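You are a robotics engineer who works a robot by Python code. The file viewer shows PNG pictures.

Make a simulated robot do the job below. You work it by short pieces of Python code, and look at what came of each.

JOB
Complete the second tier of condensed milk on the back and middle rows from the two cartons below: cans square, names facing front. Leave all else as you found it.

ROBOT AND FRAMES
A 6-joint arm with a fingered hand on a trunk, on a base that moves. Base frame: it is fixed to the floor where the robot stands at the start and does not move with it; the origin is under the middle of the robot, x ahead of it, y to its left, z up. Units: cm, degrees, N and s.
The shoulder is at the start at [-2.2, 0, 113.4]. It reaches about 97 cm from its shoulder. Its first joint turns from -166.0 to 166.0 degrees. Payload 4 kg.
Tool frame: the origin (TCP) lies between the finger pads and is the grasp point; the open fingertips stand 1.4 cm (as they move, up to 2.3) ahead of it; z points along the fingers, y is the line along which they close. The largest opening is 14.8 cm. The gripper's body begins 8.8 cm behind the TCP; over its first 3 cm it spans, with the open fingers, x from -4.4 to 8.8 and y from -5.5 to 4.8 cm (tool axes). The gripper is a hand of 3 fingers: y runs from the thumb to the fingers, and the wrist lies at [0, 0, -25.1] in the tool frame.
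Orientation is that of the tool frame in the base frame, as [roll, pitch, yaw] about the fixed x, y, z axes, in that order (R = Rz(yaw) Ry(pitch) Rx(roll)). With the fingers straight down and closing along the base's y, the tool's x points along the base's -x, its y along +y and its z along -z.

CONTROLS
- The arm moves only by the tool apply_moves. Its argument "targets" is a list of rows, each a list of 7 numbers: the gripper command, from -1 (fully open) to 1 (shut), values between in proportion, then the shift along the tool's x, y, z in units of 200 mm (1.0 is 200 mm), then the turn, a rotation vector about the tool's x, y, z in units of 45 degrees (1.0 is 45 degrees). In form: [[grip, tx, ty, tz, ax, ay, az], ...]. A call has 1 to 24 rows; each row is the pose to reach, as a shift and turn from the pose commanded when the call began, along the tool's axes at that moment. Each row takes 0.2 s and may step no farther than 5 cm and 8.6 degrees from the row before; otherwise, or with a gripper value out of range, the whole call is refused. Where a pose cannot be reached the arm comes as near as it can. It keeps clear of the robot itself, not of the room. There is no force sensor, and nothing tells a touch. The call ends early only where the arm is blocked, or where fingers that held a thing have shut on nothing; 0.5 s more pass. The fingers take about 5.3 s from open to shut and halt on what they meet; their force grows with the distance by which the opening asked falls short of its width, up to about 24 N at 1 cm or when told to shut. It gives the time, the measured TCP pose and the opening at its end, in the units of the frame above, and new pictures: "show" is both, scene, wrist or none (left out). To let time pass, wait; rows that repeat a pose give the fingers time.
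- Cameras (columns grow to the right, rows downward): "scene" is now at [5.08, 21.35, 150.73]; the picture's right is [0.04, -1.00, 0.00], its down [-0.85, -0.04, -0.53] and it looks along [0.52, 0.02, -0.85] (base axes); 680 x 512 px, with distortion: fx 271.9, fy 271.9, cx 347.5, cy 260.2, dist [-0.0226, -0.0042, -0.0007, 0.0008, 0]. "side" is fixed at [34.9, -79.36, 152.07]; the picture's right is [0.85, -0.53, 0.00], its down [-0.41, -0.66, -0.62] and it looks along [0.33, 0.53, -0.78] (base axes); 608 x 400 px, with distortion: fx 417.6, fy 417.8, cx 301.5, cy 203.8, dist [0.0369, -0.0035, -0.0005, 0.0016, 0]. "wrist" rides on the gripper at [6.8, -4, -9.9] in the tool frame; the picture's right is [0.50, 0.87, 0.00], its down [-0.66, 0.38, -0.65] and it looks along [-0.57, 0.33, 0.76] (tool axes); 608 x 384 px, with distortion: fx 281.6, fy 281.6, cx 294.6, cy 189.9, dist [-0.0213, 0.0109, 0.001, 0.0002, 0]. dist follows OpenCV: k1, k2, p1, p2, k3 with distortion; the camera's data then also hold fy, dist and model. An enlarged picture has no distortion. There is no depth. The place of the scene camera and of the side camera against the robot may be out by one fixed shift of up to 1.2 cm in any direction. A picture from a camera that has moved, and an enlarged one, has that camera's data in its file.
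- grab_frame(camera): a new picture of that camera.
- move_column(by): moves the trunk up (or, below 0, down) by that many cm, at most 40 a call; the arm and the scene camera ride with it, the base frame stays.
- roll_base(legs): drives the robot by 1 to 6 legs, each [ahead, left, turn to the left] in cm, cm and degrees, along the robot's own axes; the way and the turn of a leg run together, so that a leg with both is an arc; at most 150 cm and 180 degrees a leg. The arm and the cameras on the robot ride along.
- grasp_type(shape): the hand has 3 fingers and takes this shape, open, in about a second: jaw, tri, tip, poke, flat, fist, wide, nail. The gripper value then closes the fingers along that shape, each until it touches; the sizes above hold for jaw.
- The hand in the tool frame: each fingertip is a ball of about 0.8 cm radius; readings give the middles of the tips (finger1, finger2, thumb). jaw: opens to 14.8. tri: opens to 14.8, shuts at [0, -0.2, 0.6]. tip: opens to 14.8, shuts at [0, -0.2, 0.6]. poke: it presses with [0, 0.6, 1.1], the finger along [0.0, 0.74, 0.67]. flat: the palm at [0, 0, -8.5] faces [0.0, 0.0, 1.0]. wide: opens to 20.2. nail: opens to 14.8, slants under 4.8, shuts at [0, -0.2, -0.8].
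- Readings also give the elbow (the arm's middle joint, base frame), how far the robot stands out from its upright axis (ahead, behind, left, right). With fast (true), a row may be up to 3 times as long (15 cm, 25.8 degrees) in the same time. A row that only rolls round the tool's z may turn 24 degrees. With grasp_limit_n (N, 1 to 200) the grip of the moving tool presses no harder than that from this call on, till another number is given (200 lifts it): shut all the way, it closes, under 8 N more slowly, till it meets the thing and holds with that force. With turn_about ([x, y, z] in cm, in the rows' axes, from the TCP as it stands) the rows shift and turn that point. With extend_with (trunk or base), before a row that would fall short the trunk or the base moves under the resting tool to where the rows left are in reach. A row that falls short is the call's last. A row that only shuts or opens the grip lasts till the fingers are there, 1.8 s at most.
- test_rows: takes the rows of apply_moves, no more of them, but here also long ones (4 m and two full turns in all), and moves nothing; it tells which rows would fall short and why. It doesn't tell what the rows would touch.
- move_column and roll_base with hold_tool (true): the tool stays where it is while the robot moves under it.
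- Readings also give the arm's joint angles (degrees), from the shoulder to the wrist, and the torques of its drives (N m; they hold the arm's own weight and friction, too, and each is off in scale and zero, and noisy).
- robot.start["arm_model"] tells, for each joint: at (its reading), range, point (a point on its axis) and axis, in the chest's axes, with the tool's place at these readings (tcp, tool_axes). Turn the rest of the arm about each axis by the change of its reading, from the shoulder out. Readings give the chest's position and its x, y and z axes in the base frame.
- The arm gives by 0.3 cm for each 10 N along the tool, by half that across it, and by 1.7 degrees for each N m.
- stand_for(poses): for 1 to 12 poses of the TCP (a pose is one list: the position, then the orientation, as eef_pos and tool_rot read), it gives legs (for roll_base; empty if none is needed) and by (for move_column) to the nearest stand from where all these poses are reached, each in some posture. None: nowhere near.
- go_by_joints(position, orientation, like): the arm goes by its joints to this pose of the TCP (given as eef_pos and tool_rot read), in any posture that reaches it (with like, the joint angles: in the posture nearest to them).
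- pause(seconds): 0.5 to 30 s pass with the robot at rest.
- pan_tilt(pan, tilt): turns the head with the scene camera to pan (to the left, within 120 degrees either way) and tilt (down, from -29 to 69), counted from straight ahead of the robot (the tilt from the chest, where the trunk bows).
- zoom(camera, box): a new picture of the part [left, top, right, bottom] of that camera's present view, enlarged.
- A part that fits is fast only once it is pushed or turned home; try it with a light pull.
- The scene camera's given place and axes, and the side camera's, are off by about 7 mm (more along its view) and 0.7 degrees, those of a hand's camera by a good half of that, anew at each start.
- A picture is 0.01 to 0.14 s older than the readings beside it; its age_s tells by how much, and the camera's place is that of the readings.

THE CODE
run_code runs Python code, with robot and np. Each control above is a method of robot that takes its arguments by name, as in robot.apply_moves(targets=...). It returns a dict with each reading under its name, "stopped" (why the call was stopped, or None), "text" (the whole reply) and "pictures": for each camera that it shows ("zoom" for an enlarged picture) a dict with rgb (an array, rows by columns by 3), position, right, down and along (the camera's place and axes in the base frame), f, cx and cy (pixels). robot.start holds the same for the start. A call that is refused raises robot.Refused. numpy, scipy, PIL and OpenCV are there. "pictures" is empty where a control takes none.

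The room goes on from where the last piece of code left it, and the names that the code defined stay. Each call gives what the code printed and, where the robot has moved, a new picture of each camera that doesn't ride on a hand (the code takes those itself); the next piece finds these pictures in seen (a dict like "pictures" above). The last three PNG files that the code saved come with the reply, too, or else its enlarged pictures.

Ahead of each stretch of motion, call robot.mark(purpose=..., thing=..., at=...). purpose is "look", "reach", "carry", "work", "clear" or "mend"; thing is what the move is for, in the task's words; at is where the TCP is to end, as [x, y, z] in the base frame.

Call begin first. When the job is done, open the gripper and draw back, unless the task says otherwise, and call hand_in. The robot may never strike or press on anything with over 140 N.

Request:
begin()

```text
The code runs in /workdir/runs/start0.
time_s: 0.0
eef_pos: [13.38, -26.57, 74.84]
tool_rot: [-180.0, 0.0, -180.0]
grip_width: 14.82
shape: jaw
fingertips: [[7.09, 4.08, 0.66], [-7.13, 4.16, 0.66], [0.01, -8.21, 0.64]]
joint angles: [57.2, 46.0, 0.0, 136.9, -41.6, -8.9, -105.7]
joint torques: [2.51, -16.51, -0.46, 0.3, 0.01, 0.13, -0.1]
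elbow: [16.42, -24.88, 134.53]
trunk travel left (down, up): [-28.3, 3.4]
robot x, y, heading: [-0.08, -0.29, 0.5]
stands out: [26.0, 27.2, 33.1, 35.7]
chest position: [-5.17, -0.04, 113.71]
chest axes: [[0.9924, 0.0, -0.1229], [0.0, 1.0, 0.0], [0.1229, 0.0, 0.9924]]
head pan, tilt: [2.6, 58.3]
at 0 s; pictures: scene, side
```

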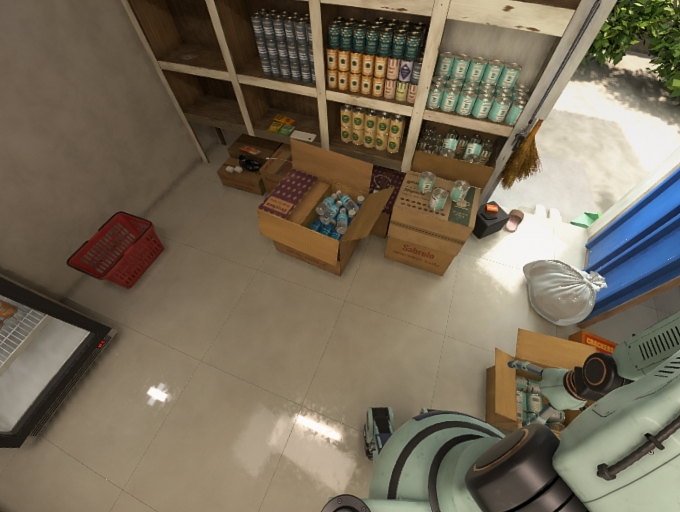

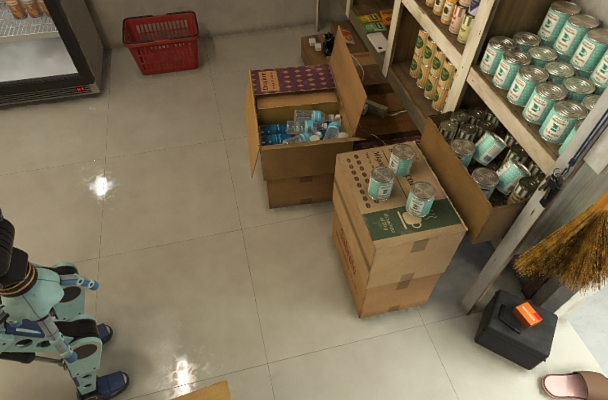

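```python
print(robot.start.keys())
print(robot.start['text'])
print(robot.start['arm_model'])
from PIL import Image
def sv(p,name):
    Image.fromarray(np.asarray(p['rgb']).astype(np.uint8)).save(name)
for k,v in robot.start['pictures'].items():
    print(k,{a:b for a,b in v.items() if a!='rgb'})
z1=robot.zoom(camera='scene',box=[400,20,560,140]); 
z2=robot.zoom(camera='scene',box=[380,115,520,235]);
z3=robot.zoom(camera='side',box=[340,90,560,250]);
print(z1['text'])
```

```text
dict_keys(['stopped', 'text', 'time_s', 'eef_pos', 'tool_rot', 'grip_width', 'shape', 'fingertips', 'joint angles', 'joint torques', 'elbow', 'trunk travel left (down, up)', 'robot x, y, heading', 'stands out', 'chest position', 'chest axes', 'head pan, tilt', 'pictures', 'arm_model'])
time_s: 0.0
eef_pos: [13.38, -26.57, 74.84]
tool_rot: [-180.0, 0.0, -180.0]
grip_width: 14.82
shape: jaw
fingertips: [[7.09, 4.08, 0.66], [-7.13, 4.16, 0.66], [0.01, -8.21, 0.64]]
joint angles: [57.2, 46.0, 0.0, 136.9, -41.6, -8.9, -105.7]
joint torques: [2.51, -16.51, -0.46, 0.3, 0.01, 0.13, -0.1]
elbow: [16.42, -24.88, 134.53]
trunk travel left (down, up): [-28.3, 3.4]
robot x, y, heading: [-0.08, -0.29, 0.5]
stands out: [26.0, 27.2, 33.1, 35.7]
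chest position: [-5.17, -0.04, 113.71]
chest axes: [[0.9924, 0.0, -0.1229], [0.0, 1.0, 0.0], [0.1229, 0.0, 0.9924]]
head pan, tilt: [2.6, 58.3]
{'at': [57.18, 45.96, 0.0, 136.89, -41.62, -8.93, -105.71], 'range': [[-164.0, 164.0], [-84.0, 118.0], [0.0, 0.0], [2.0, 147.0], [-164.0, 164.0], [-115.0, 115.0], [-172.0, 172.0]], 'point': [[3.0, 0.0, -16.75], [3.0, 0.0, 0.0], [7.38, -6.79, 7.81], [19.02, -24.84, 23.29], [20.78, -27.57, 12.06], [20.15, -26.58, -11.41], [21.0, -26.58, -18.36]], 'axis': [[0.0, 0.0, -1.0], [0.8404, 0.542, 0.0], [0.0, 0.0, 0.0], [0.8404, 0.542, 0.0], [-0.027, 0.0419, -0.9988], [0.2687, 0.9627, 0.0331], [0.1227, -0.0001, -0.9924]], 'slides': [False, False, False, False, False, False, False], 'tcp': [23.22, -26.59, -36.29], 'tool_axes': [[-0.9924, 0.0, -0.1227], [0.0, 1.0, -0.0001], [0.1227, -0.0001, -0.9924]]}
scene {'position': array([  5.08,  21.35, 150.73]), 'right': array([ 0.0446, -0.999 ,  0.    ]), 'down': array([-0.8501, -0.038 , -0.5252]), 'along': array([ 0.5247,  0.0234, -0.851 ]), 'f': 271.9, 'cx': 347.5, 'cy': 260.2, 'fy': 271.9, 'dist': array([-0.0226, -0.0042, -0.0007,  0.0008,  0.    ]), 'model': 'radial', 'age_s': 0.05}
wrist {'position': array([  6.6 , -30.45,  84.85]), 'right': array([-0.5003,  0.8658,  0.0011]), 'down': array([0.6548, 0.3776, 0.6546]), 'along': array([ 0.5665,  0.3282, -0.7559]), 'f': 281.6, 'cx': 294.6, 'cy': 189.9, 'fy': 281.6, 'dist': array([-0.0213,  0.0109,  0.001 ,  0.0002,  0.    ]), 'model': 'radial', 'age_s': 0.041}
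side {'position': array([ 34.9 , -79.36, 152.07]), 'right': array([ 0.8483, -0.5295,  0.    ]), 'down': array([-0.4134, -0.6623, -0.6249]), 'along': array([ 0.3308,  0.5301, -0.7807]), 'f': 417.6, 'cx': 301.5, 'cy': 203.8, 'fy': 417.8, 'dist': array([ 0.0369, -0.0035, -0.0005,  0.0016,  0.    ]), 'model': 'radial', 'age_s': 0.089}
3.97 times; it has an f, cx and cy of its own
at 0 s; pictures: 002_zoom.png, 003_zoom.png, 004_zoom.png
```

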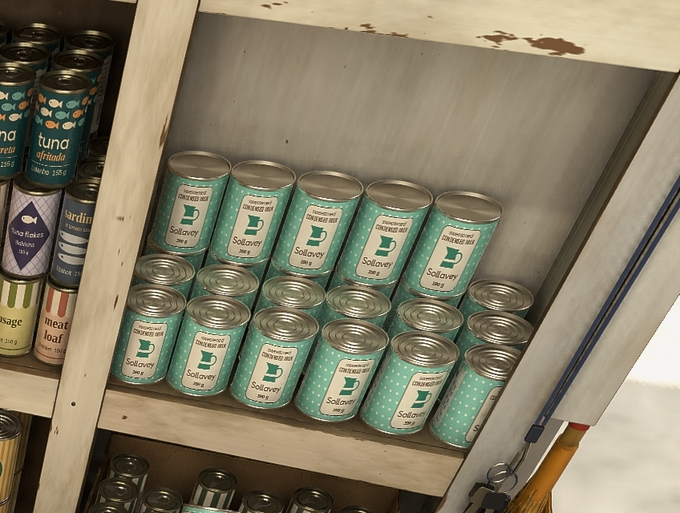

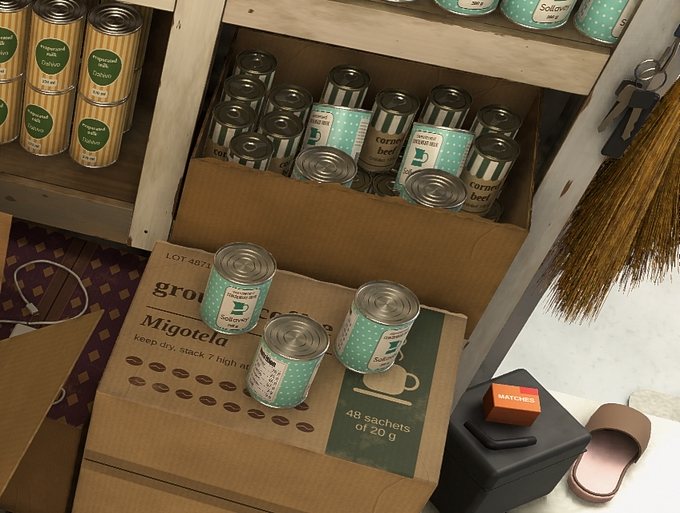

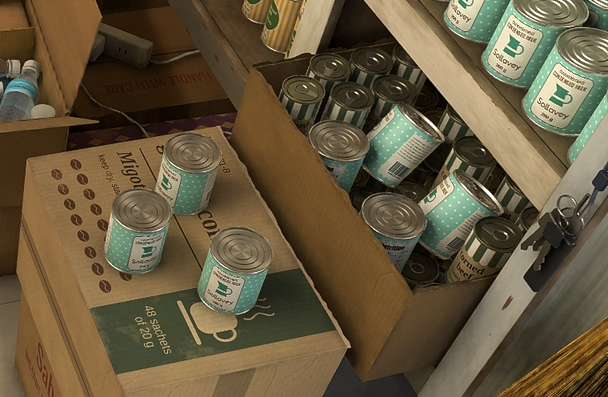

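```python
z4=robot.zoom(camera='side',box=[455,0,608,160]);
z5=robot.zoom(camera='scene',box=[470,320,630,440]);
z6=robot.zoom(camera='side',box=[420,100,550,220]);
```

```text
at 0 s; pictures: 005_zoom.png, 006_zoom.png, 007_zoom.png
```

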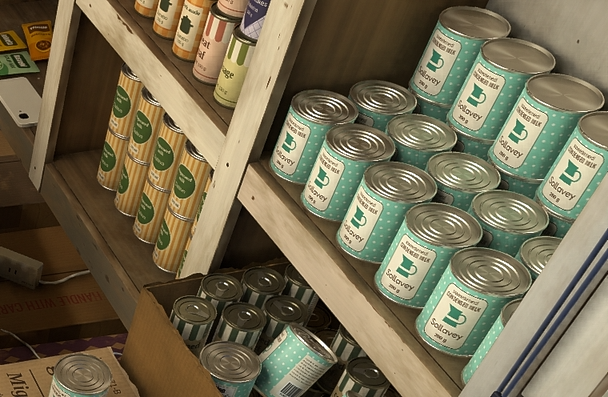

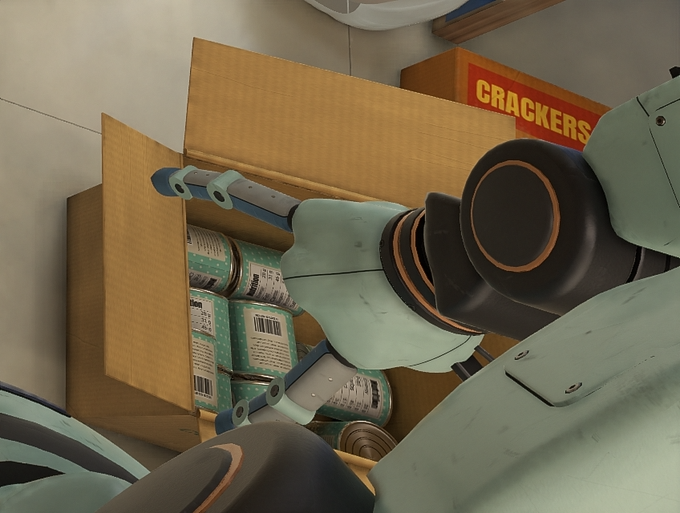

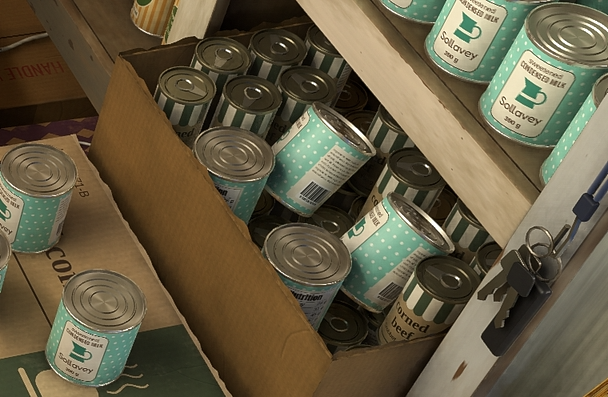

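```python
import cv2
from scipy.spatial.transform import Rotation as Rot
np.set_printoptions(precision=2,suppress=True,linewidth=160)
def ray(p,u,v):
    fx=p['f'];fy=p.get('fy',fx) or fx
    d=p.get('dist',None)
    if d is not None and np.any(np.asarray(d)!=0):
        K=np.array([[fx,0,p['cx']],[0,fy,p['cy']],[0,0,1.]])
        x,y=cv2.undistortPoints(np.array([[[u,v]]],float),K,np.asarray(d,float))[0,0]
    else:
        x=(u-p['cx'])/fx;y=(v-p['cy'])/fy
    r=x*np.asarray(p['right'])+y*np.asarray(p['down'])+np.asarray(p['along'])
    return np.asarray(p['position'],float),r/np.linalg.norm(r)
def proj(p,X):
    X=np.atleast_2d(X)-np.asarray(p['position'])
    z=X@np.asarray(p['along']);x=X@np.asarray(p['right'])/z;y=X@np.asarray(p['down'])/z
    d=p.get('dist',None)
    if d is not None:
        k1,k2,p1,p2,k3=d;r2=x*x+y*y;s=1+k1*r2+k2*r2**2+k3*r2**3
        x,y=x*s+2*p1*x*y+p2*(r2+2*x*x),y*s+p1*(r2+2*y*y)+2*p2*x*y
    return np.c_[p['cx']+p['f']*x,p['cy']+(p.get('fy') or p['f'])*y]
def tri(*obs):
    A=np.zeros((3,3));b=np.zeros(3);rs=[]
    for p,u,v in obs:
        o,r=ray(p,u,v);M=np.eye(3)-np.outer(r,r);A+=M;b+=M@o;rs.append((o,M))
    X=np.linalg.solve(A,b)
    return X,max(np.linalg.norm(M@(X-o)) for o,M in rs)
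def onz(p,u,v,z):
    o,r=ray(p,u,v);return o+r*(z-o[2])/r[2]
P=lambda r:r['pictures']['zoom']
Z1,Z2,Z3,Z4,Z5,Z6=[P(z) for z in (z1,z2,z3,z4,z5,z6)]
print({a:b for a,b in Z1.items() if a!='rgb'})
for n,a,b in [('A',(244,263),(192,152)),('B',(296,336),(141,211)),('C',(386,301),(241,250)),('D',(325,165),(338,140)),('E',(435,188),(393,216)),
  ('box far left',(156,241),(221,126)),('box far right',(467,316),(350,346)),('box near right',(436,484),(125,400)),('box near left',(85,449),(24,159)),
  ('open near left',(193,156),(250,67)),('open near right',(528,229),(415,290))]:
    print(n,*tri((Z2,*a),(Z3,*b)))
for n,a,b in [('f1',(156,299),(324,106)),('f2',(219,310),(360,143)),('f3',(286,324),(400,181)),('f4',(355,336),(444,226)),('f5',(424,350),(490,272)),
  ('m1',(164,268),(382,96)),('m2',(227,279),(421,132)),('m3',(293,292),(463,171)),('m4',(357,301),(510,211)),
  ('t1',(199,165),(474,22)),('t2',(262,175),(517,54)),('t3',(331,185),(566,92))]:
    print(n,*tri((Z1,*a),(Z4,*b)))
```

```text
{'position': array([  5.08,  21.35, 150.73]), 'right': array([ 0.04, -1.  ,  0.  ]), 'down': array([-0.85, -0.04, -0.53]), 'along': array([ 0.52,  0.02, -0.85]), 'f': 1078.3, 'cx': -203.2, 'cy': 991.9, 'age_s': 0.05}
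A [114.01 -14.22  57.55] 0.022248068574394937
B [102.02 -18.76  57.54] 0.09100094910653654
C [108.24 -29.98  57.45] 0.09629753842939842
D [128.01 -24.75  61.05] 0.07558812101544961
E [124.29 -37.4   60.93] 0.0005736971299894947
box far left [128.18  -6.43  48.83] 0.18106455474383149
box far right [115.26 -44.17  49.22] 0.0012511628113951534
box near right [ 88.24 -35.34  48.54] 0.4234759691774942
box near left [98.97  3.92 45.33] 3.1569146815676574
open near left [128.04  -8.57  61.56] 0.09891915688166732
open near right [117.41 -46.72  61.15] 0.2174321811024562
f1 [142.98 -14.78  85.75] 0.2154983137323394
f2 [140.99 -21.88  85.54] 0.1107228693783025
f3 [138.62 -29.19  85.51] 0.27091357263647936
f4 [136.47 -36.66  85.33] 0.16943744468020244
f5 [134.12 -43.89  85.25] 0.2353415058413726
m1 [150.65 -16.78  85.63] 0.21176409257314707
m2 [148.55 -24.07  85.49] 0.18387431254544634
m3 [146.13 -31.5   85.41] 0.2517543432073675
m4 [144.41 -38.68  85.34] 0.2027857893167135
t1 [157.7  -19.53  93.7 ] 0.2793791071796875
t2 [155.54 -26.55  93.69] 0.3276562731722884
t3 [153.18 -34.04  93.7 ] 0.287561735178955
at 0 s; pictures: none, as the robot has not moved
```

```python
F=np.array([[142.98,-14.78],[140.99,-21.88],[138.62,-29.19],[136.47,-36.66],[134.12,-43.89]])
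d=np.linalg.svd(F-F.mean(0))[2][0]; d*=np.sign(d[1]); 
TH=np.degrees(np.arctan2(-d[0],d[1])); print(TH)
def Rz(a):
    a=np.radians(a);return np.array([[np.cos(a),-np.sin(a),0],[np.sin(a),np.cos(a),0],[0,0,1]])
RS=Rz(TH)
S=lambda X:np.asarray(X)@RS
B=lambda X:np.asarray(X)@RS.T
def onu(p,u,v,U):
    o,r=ray(p,u,v);o=S(o);r=S(r);return o+r*(U-o[0])/r[0]
X,e=tri((Z1,107,383),(Z4,248,163));print('board top left',S(X),e)
X,e=tri((Z1,97,428),(Z4,238,200));print('board bottom left',S(X),e)
U0=S(X)[0]
for n,q in [('upper board lo left',(199,13)),('upper lo right',(676,72)),('board top right',(466,452)),('board bot right',(440,497)),('post',(560,270))]:
    print(n,onu(Z1,*q,U0))
for n,a,b in [('A',(244,263),(192,152)),('B',(296,336),(141,211)),('C',(386,301),(241,250)),('D',(325,165),(338,140)),('E',(435,188),(393,216)),
  ('box far left',(156,241),(221,126)),('box far right',(467,316),(350,346)),('box near right',(436,484),(125,400)),
  ('open near left',(193,156),(250,67)),('open near right',(528,229),(415,290))]:
    print(n,S(tri((Z2,*a),(Z3,*b))[0]))
for n,a,b in [('f1',(156,299),(324,106)),('f2',(219,310),(360,143)),('f3',(286,324),(400,181)),('f4',(355,336),(444,226)),('f5',(424,350),(490,272)),
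  ('m1',(164,268),(382,96)),('m2',(227,279),(421,132)),('m3',(293,292),(463,171)),('m4',(357,301),(510,211)),
  ('t1',(199,165),(474,22)),('t2',(262,175),(517,54)),('t3',(331,185),(566,92))]:
    print(n,S(tri((Z1,*a),(Z4,*b))[0]))
sv(robot.start['pictures']['wrist'],'w0.png')
a=robot.zoom(camera='side',box=[0,190,300,400]);sv(P(a),'a.png')
a=robot.zoom(camera='scene',box=[420,0,680,330]);sv(P(a),'b.png')
```

```text
-16.945259666942025
board top left [135.85  30.35  77.72] 0.1381543464249802
board bottom left [136.25  30.32  72.09] 0.07228583548604545
upper board lo left [136.25  30.24 112.52]
upper lo right [136.25 -11.36 112.53]
board top right [136.25 -11.44  77.42]
board bot right [136.25 -11.33  71.72]
post [136.25 -10.82  96.55]
A [113.2   19.63  57.55]
B [103.06  11.79  57.54]
C [112.28   2.87  57.45]
D [129.66  13.64  61.05]
E [129.79   0.45  60.93]
box far left [124.49  31.21  48.83]
box far right [123.13  -8.66  49.22]
box near right [94.71 -8.09 48.54]
open near left [124.98  29.12  61.56]
open near right [125.93 -10.47  61.15]
f1 [141.08  27.53  85.75]
f2 [141.25  20.16  85.54]
f3 [141.11  12.47  85.51]
f4 [141.23   4.71  85.33]
f5 [141.09  -2.9   85.25]
m1 [149.    27.86  85.63]
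m2 [149.12  20.28  85.49]
m3 [148.97  12.46  85.41]
m4 [149.41   5.09  85.34]
t1 [156.54  27.28  93.7 ]
t2 [156.52  19.94  93.69]
t3 [156.45  12.08  93.7 ]
at 0 s; pictures: w0.png, a.png, b.png
```

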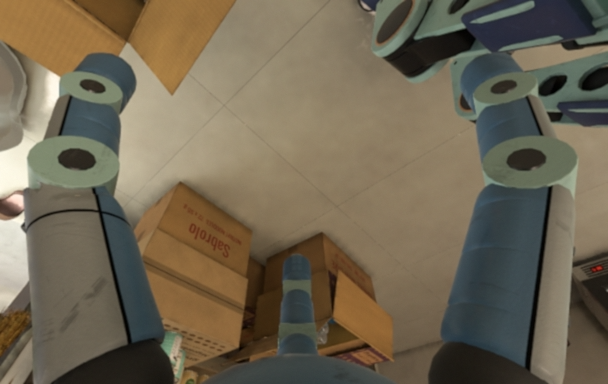

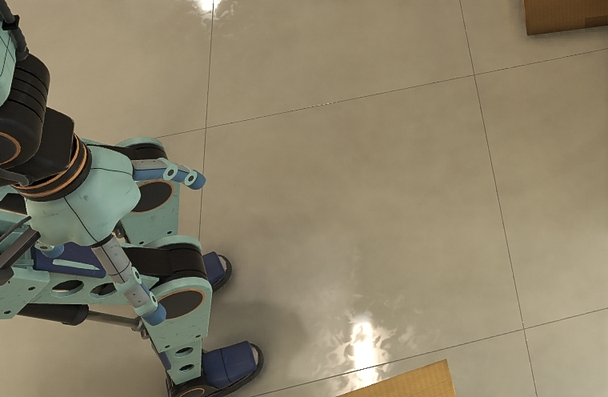

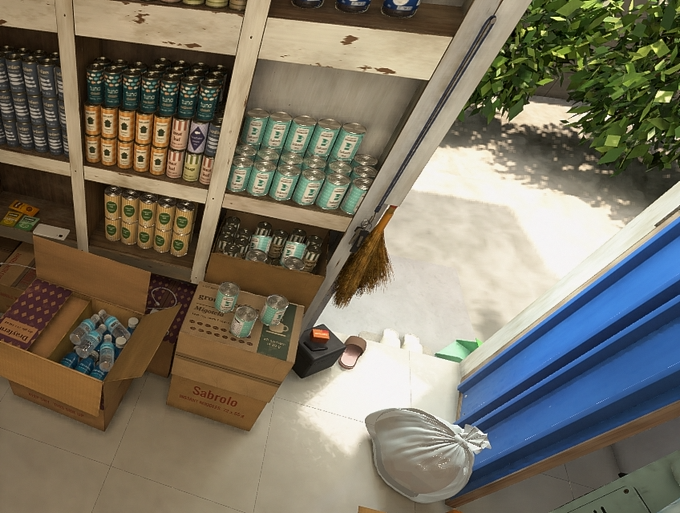

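```python
SC=robot.start['pictures']['scene'];SD=robot.start['pictures']['side']
for n,p,q in [('box bottom near right',SD,(360,318)),('box bottom far right',SD,(424,304)),('sc near right',SC,(442,274)),('sc near left',SC,(386,257)),('water bottom near right',SD,(270,208)),('water nr',SC,(339,275)),('water nl',SC,(275,250))]:
    print(n,S(onz(p,*q,0)))
for n,a,b in [('water flap',(339,266),(251,178)),('water corner',(339,242),(260,147)),('water nl',(259,208),(254,95))]:
    X,e=tri((SC,*a),(SD,*b));print(n,S(X),e)
def toolR(tilt,az=0,roll=0):
    # shelf frame. tool z tilted by 'tilt' from straight down toward azimuth az (0 = into shelf). roll 0: thumb on near/low side
    t=np.radians(tilt)
    z=np.array([np.sin(t),0,-np.cos(t)]);y=np.array([np.cos(t),0,np.sin(t)]);x=np.cross(y,z)
    return Rz(az)@np.c_[x,y,z]@Rz(roll)
def pose(ps,Rs):
    return list(B(ps))+list(Rot.from_matrix(RS@Rs).as_euler('xyz',degrees=True))
for name,ps in [('front 30',[pose([141,12,93],toolR(30))]),('push mid',[pose([146,12,89],toolR(70))]),('push back',[pose([153,-10,89],toolR(70,-15))]),
   ('pick D',[pose([130,13,59],toolR(0))]),('pick A',[pose([113,19,55],toolR(30))]),('pick tilted',[pose([136,0,62],toolR(20))])]:
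    r=robot.stand_for(poses=[[float(x) for x in p] for p in ps]);print(name,r['text'])
a=robot.zoom(camera='scene',box=[410,160,480,220]);ZA=P(a)
a=robot.zoom(camera='side',box=[355,135,455,225]);ZB=P(a)
```

```text
box bottom near right [95.13 -7.86  0.  ]
box bottom far right [121.14  -8.81   0.  ]
sc near right [96.6  -6.85  0.  ]
sc near left [97.09 29.96  0.  ]
water bottom near right [73.33 53.19  0.  ]
water nr [74.21 54.35  0.  ]
water nl [ 77.69 101.3    0.  ]
water flap [66.46 50.71 25.39] 0.1436409747667141
water corner [71.64 52.24 39.95] 0.08608994542336529
water nl [ 80.09 103.26  30.94] 4.709601204935952
front 30 legs: [[67.5, -7.5, 0.0]]
by: 0.0
push mid legs: [[67.5, -7.5, 0.0]]
by: -20.0
push back legs: [[60.0, -37.5, 0.0]]
by: 0.0
pick D legs: [[67.5, -7.5, 0.0]]
by: -20.0
pick A legs: [[60.0, -7.5, 0.0]]
by: 0.0
pick tilted legs: [[67.5, -7.5, 0.0]]
by: -20.0
at 0 s; pictures: scene, side, 016_zoom.png, 017_zoom.png
```

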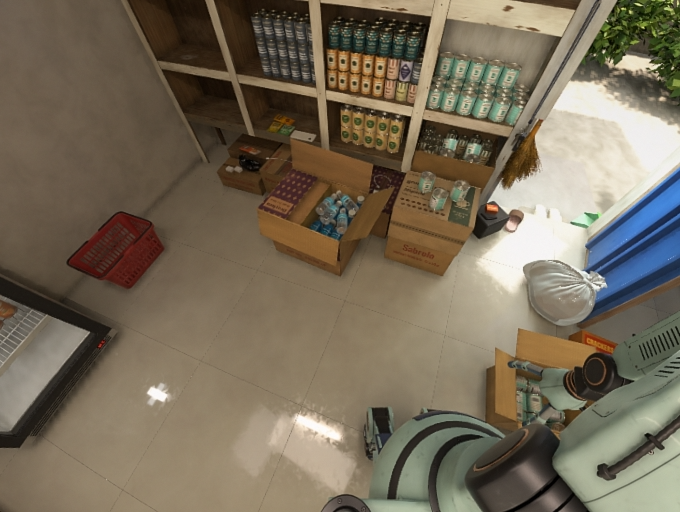

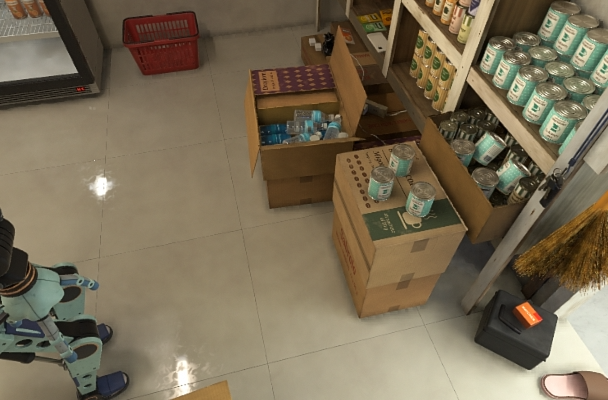

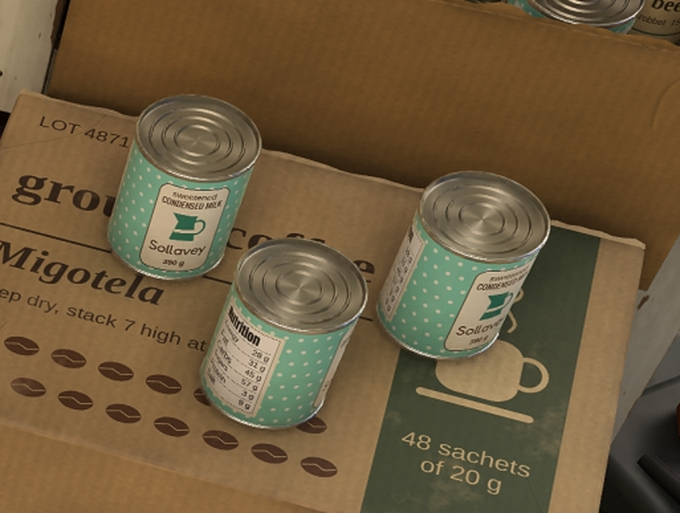

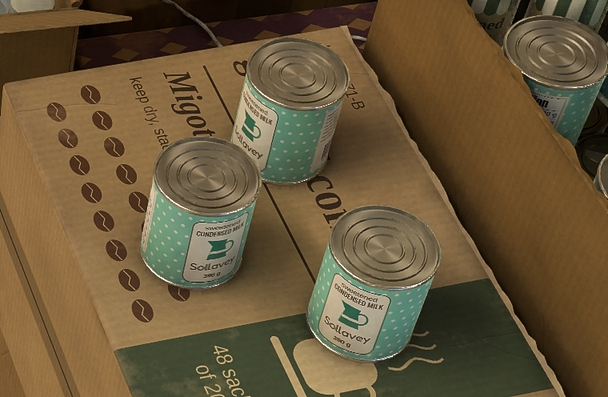

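```python
print('foot',onz(SD,112,332,3),onz(SD,130,380,3))
print('knee',tri((SD,82,280),(SC,380,408)))
def circ(c,r,ax=(0,0,1),n=72):
    ax=np.asarray(ax,float);ax/=np.linalg.norm(ax)
    e1=np.array([1.,0,0]);e1=e1-ax*(e1@ax);e1/=np.linalg.norm(e1);e2=np.cross(ax,e1)
    t=np.linspace(0,2*np.pi,n+1);return np.asarray(c)+r*(np.outer(np.cos(t),e1)+np.outer(np.sin(t),e2))
def draw(p,curves,name=None,up=1,img=None,col=(255,0,0)):
    im=np.ascontiguousarray(np.asarray(p['rgb']).astype(np.uint8)) .copy() if img is None else img
    if up!=1 and img is None: im=cv2.resize(im,None,fx=up,fy=up,interpolation=cv2.INTER_CUBIC)
    for c in curves:
        q=(proj(p,B(c))+0.5)*up-0.5
        if len(q)==1: cv2.circle(im,tuple(int(x*16) for x in q[0]),32,col,-1,cv2.LINE_AA,4)
        else: cv2.polylines(im,[(np.clip(q,-1e4,1e4)*16).astype(np.int32)],False,col,1,cv2.LINE_AA,4)
    if name: Image.fromarray(im).save(name)
    return im
def fitc(p,pts,z):
    Q=np.array([S(onz(p,*q,z))[:2] for q in pts]);A=np.c_[2*Q,np.ones(len(Q))];s=np.linalg.lstsq(A,(Q**2).sum(1),rcond=None)[0]
    return s[:2],np.sqrt(s[2]+s[0]**2+s[1]**2)
print(fitc(ZB,[(329,243),(441,250),(383,205),(388,288)],57.5))
print(fitc(ZB,[(153,173),(260,178),(205,137),(209,215)],57.5))
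print(fitc(ZB,[(245,70),(350,76),(296,38),(299,109)],57.5))
print(fitc(ZA,[(135,128),(262,146),(190,94),(207,180)],57.5))
def oncyl(p,u,v,c,r=3.7,ax=(0,0,1)):
    o,d=ray(p,u,v);o=S(o)-np.asarray(c);d=S(d);ax=np.asarray(ax,float)
    o2=o-ax*(o@ax);d2=d-ax*(d@ax)
    a=d2@d2;b=o2@d2;cc=o2@o2-r*r;t=(-b-np.sqrt(max(b*b-a*cc,0)))/a
    X=o+t*d;Y=X-ax*(X@ax);return np.degrees(np.arctan2(Y[1],Y[0]))%360,X@ax
cA=np.array([113.2,19.63,57.55]);cB=np.array([103.06,11.79,57.54]);cC=np.array([112.28,2.87,57.45]);cD=np.array([129.66,13.64,61.05]);cE=np.array([129.79,.45,60.93])
print('A',oncyl(ZA,174,262,cA),oncyl(ZA,170,280,cA))
print('B',oncyl(ZB,217,276,cB),'nutr',oncyl(ZA,228,415,cB),oncyl(ZA,250,424,cB))
print('C',oncyl(ZB,356,346,cC),oncyl(ZA,471,341,cC),oncyl(ZB,355,361,cC))
print('f4',oncyl(Z1,333,410,[141.23,4.71,85.33]),oncyl(Z4,395,294,[141.23,4.71,85.33]))
cur=[]
for c in (cA,cB,cC,cD): cur+=[circ(c,3.75),circ(c-[0,0,8.2],3.75)]
draw(ZA,cur,'a.png');draw(ZB,cur,'b.png');
```

```text
foot [7.73 7.7  3.  ] [  8.13 -12.23   3.  ]
knee (array([11.16,  9.46, 36.55]), np.float64(0.35174702337279246))
(array([112.25,   2.79]), np.float64(3.7117938266020576))
(array([103.07,  11.9 ]), np.float64(3.6894184558420022))
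(array([113.28,  19.64]), np.float64(3.7495298633155354))
(array([113.29,  19.5 ]), np.float64(3.703226207771946))
A (np.float64(195.0980643166901), np.float64(-6.434244293469206)) (np.float64(196.8890270650449), np.float64(-7.905928994311594))
B (np.float64(275.69962864303807), np.float64(-6.700885001668027)) nutr (np.float64(156.6030663891512), np.float64(-7.67656742443782)) (np.float64(177.8694913339707), np.float64(-7.643672083765821))
C (np.float64(237.3436181065486), np.float64(-6.5645390298899855)) (np.float64(213.18648381794713), np.float64(-6.490536612321435)) (np.float64(241.6175003487047), np.float64(-8.187943964089072))
f4 (np.float64(189.33552033202162), np.float64(-6.6872370965117796)) (np.float64(204.10136533331465), np.float64(-6.82306662451397))
at 0 s; pictures: a.png, b.png
```

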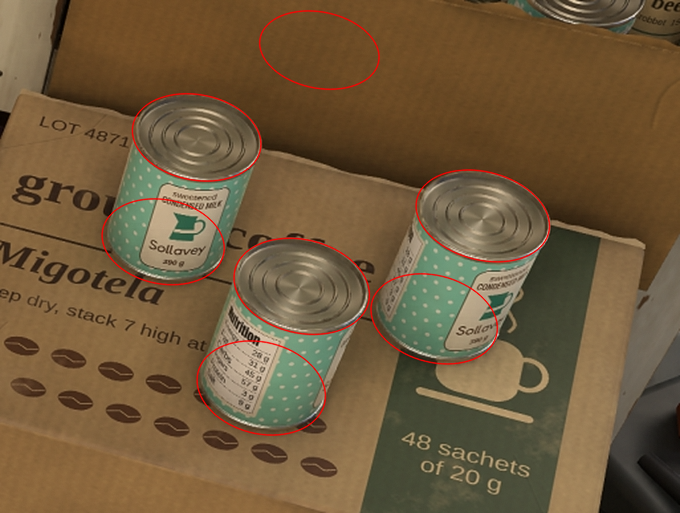

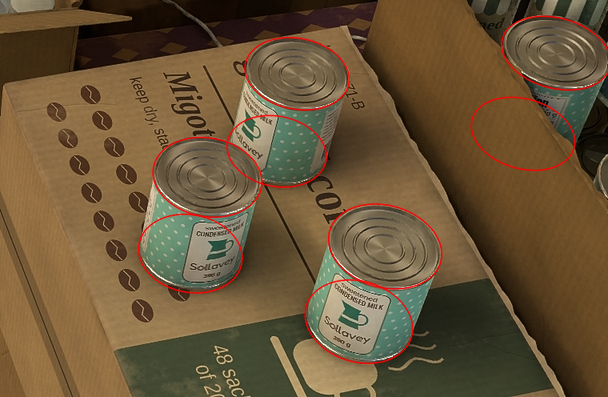

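```python
robot.mark(purpose='reach',thing='condensed milk cans on the cartons',at=[76,-43,74.8])
r=robot.roll_base(legs=[[71.5,-6,-17]])
print(r['text'])
print(S(r['eef_pos']),S(r['chest position']),S(r['pictures']['scene']['position']))
```

```text
time_s: 9.8
eef_pos: [72.42, -45.07, 74.93]
tool_rot: [180.0, -0.1, 163.5]
grip_width: 14.82
shape: jaw
fingertips: [[7.09, 4.08, 0.66], [-7.13, 4.16, 0.66], [0.01, -8.21, 0.64]]
joint angles: [57.2, 46.0, 0.0, 136.9, -41.6, -8.9, -105.7]
joint torques: [2.61, -16.21, -0.48, 0.21, 0.01, 0.18, -0.08]
elbow: [75.91, -44.21, 134.66]
trunk travel left (down, up): [-28.3, 3.4]
robot x, y, heading: [67.31, -15.64, -16.3]
stands out: [26.0, 27.1, 33.1, 35.7]
chest position: [62.16, -14.18, 113.7]
chest axes: [[0.9513, -0.2827, -0.1233], [0.2849, 0.9586, 0.0], [0.1182, -0.0351, 0.9924]]
head pan, tilt: [2.6, 58.3]
stopped in leg 1: the robot was blocked; the commanded pose is now the measured one
[ 82.41 -22.01  74.93] [ 63.59   4.55 113.7 ] [ 73.67  25.96 150.73]
at 10 s; pictures: scene, side
```

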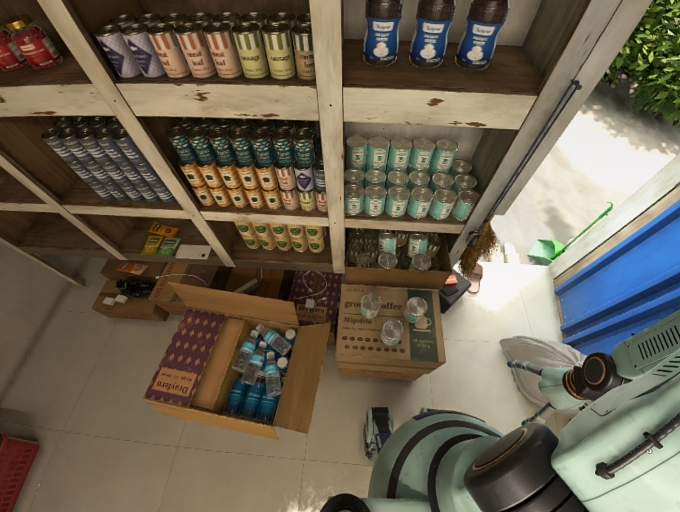

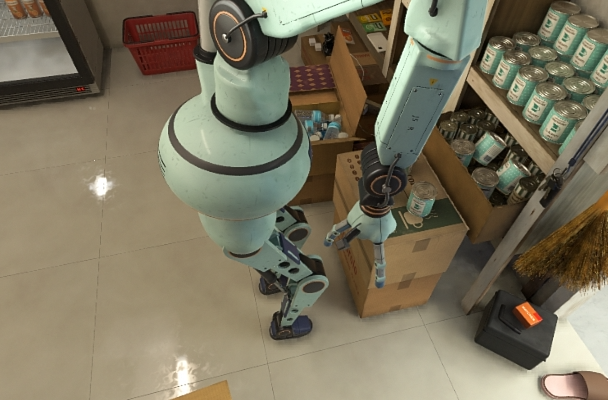

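```python
SC=seen['scene'];SD2=seen['side']
Y1=P(robot.zoom(camera='scene',box=[335,115,495,235]))
Y2=P(robot.zoom(camera='scene',box=[335,270,455,360]))
Y3=P(robot.zoom(camera='scene',box=[345,215,455,290]))
cur=[]
for c in (cA,cB,cC,cD,cE): cur+=[circ(c,3.7)]
cur+=[np.array([[124.49,31.21,48.83],[123.13,-8.66,49.22],[94.71,-8.09,48.54]])]
for i in range(6):
    for U in (141.1,149): cur.append(circ([U,27.7-7.63*i,85.5],3.7))
draw(Y1,cur,'a.png',up=2);draw(Y2,cur,'b.png');draw(Y3,cur,'c.png',up=2);
```

```text
at 10 s; pictures: a.png, b.png, c.png
```

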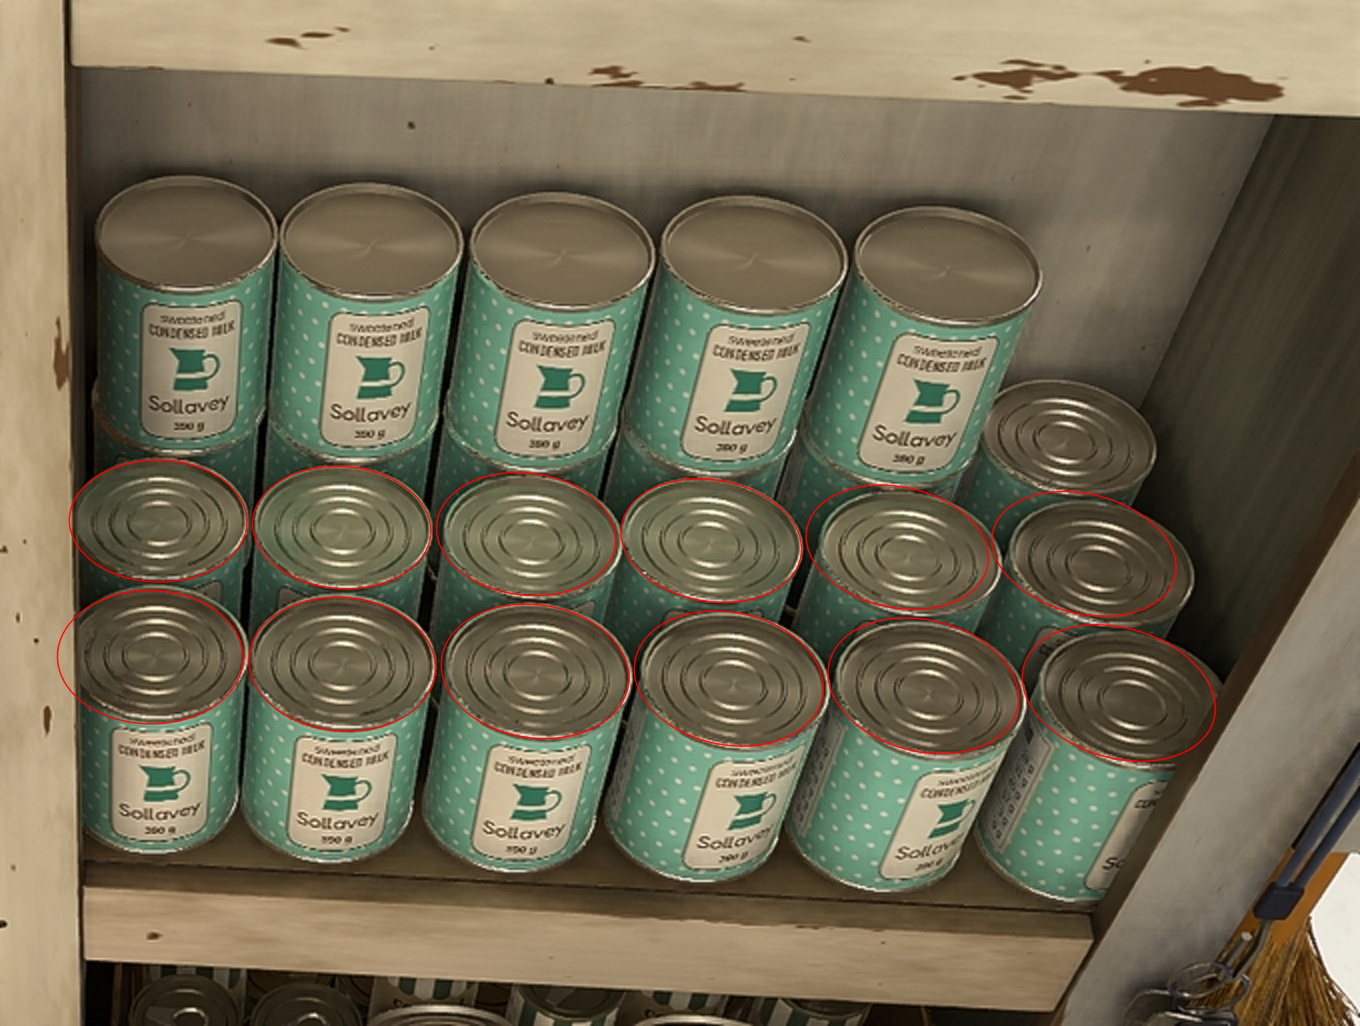

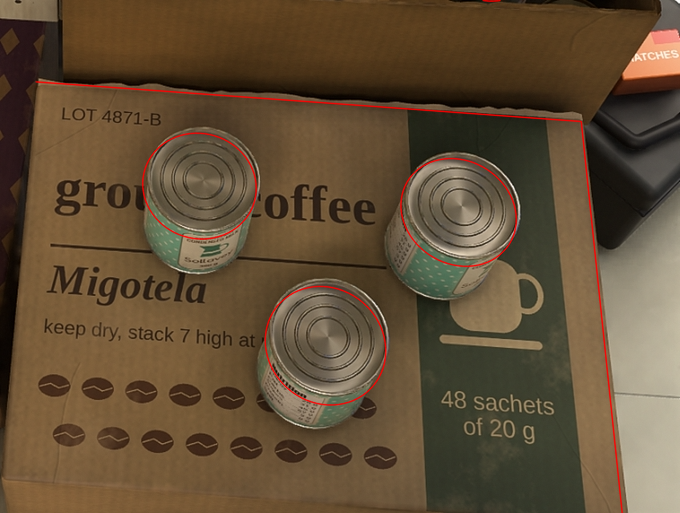

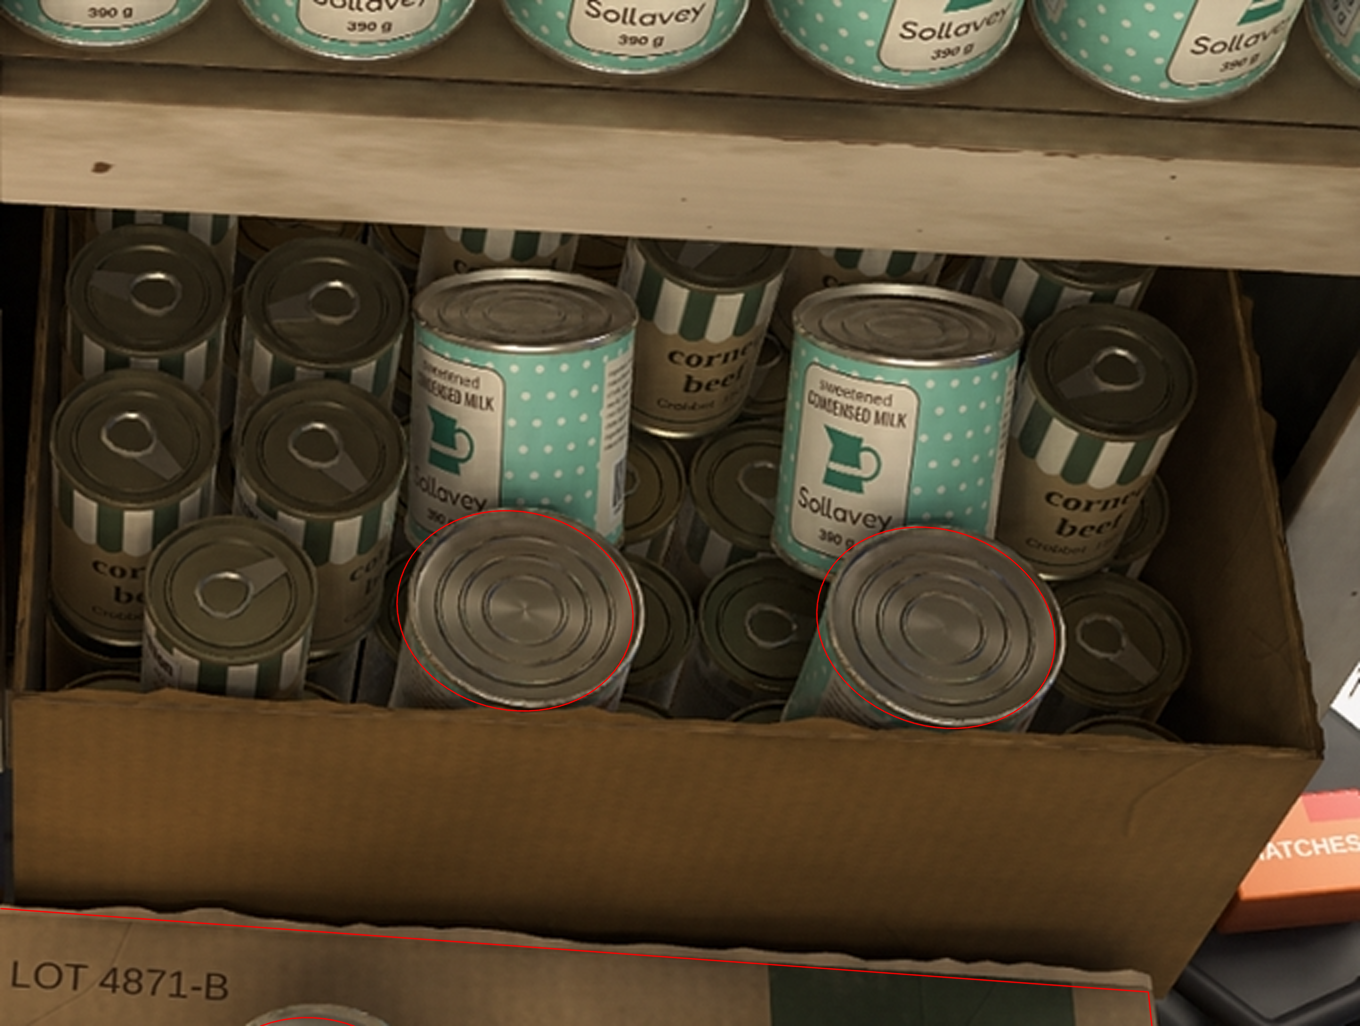

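```python
H1=P(robot.zoom(camera='side',box=[310,195,420,295]))
H2=P(robot.zoom(camera='side',box=[300,90,460,295]))
H3=P(robot.zoom(camera='scene',box=[500,340,630,440]))
def TF(r):
    return S(r['eef_pos']),RS.T@Rot.from_euler('xyz',r['tool_rot'],degrees=True).as_matrix()
p,R=TF(r)
T=lambda X:p+np.atleast_2d(X)@R.T
cur=[T(t) for t in r['fingertips']]+[T([[0,0,0],[0,0,-25.1]]),T([6.8,-4,-9.9]),T(circ([0,0,-8.8],4.6)),T(circ([0,0,-13.6],4.6)),T(circ([0,0,-18.1],4))]
draw(H1,cur,'a.png',up=2);draw(H2,cur,'b.png',up=2);draw(H3,cur,'c.png',up=2);
```

```text
at 10 s; pictures: a.png, b.png, c.png
```

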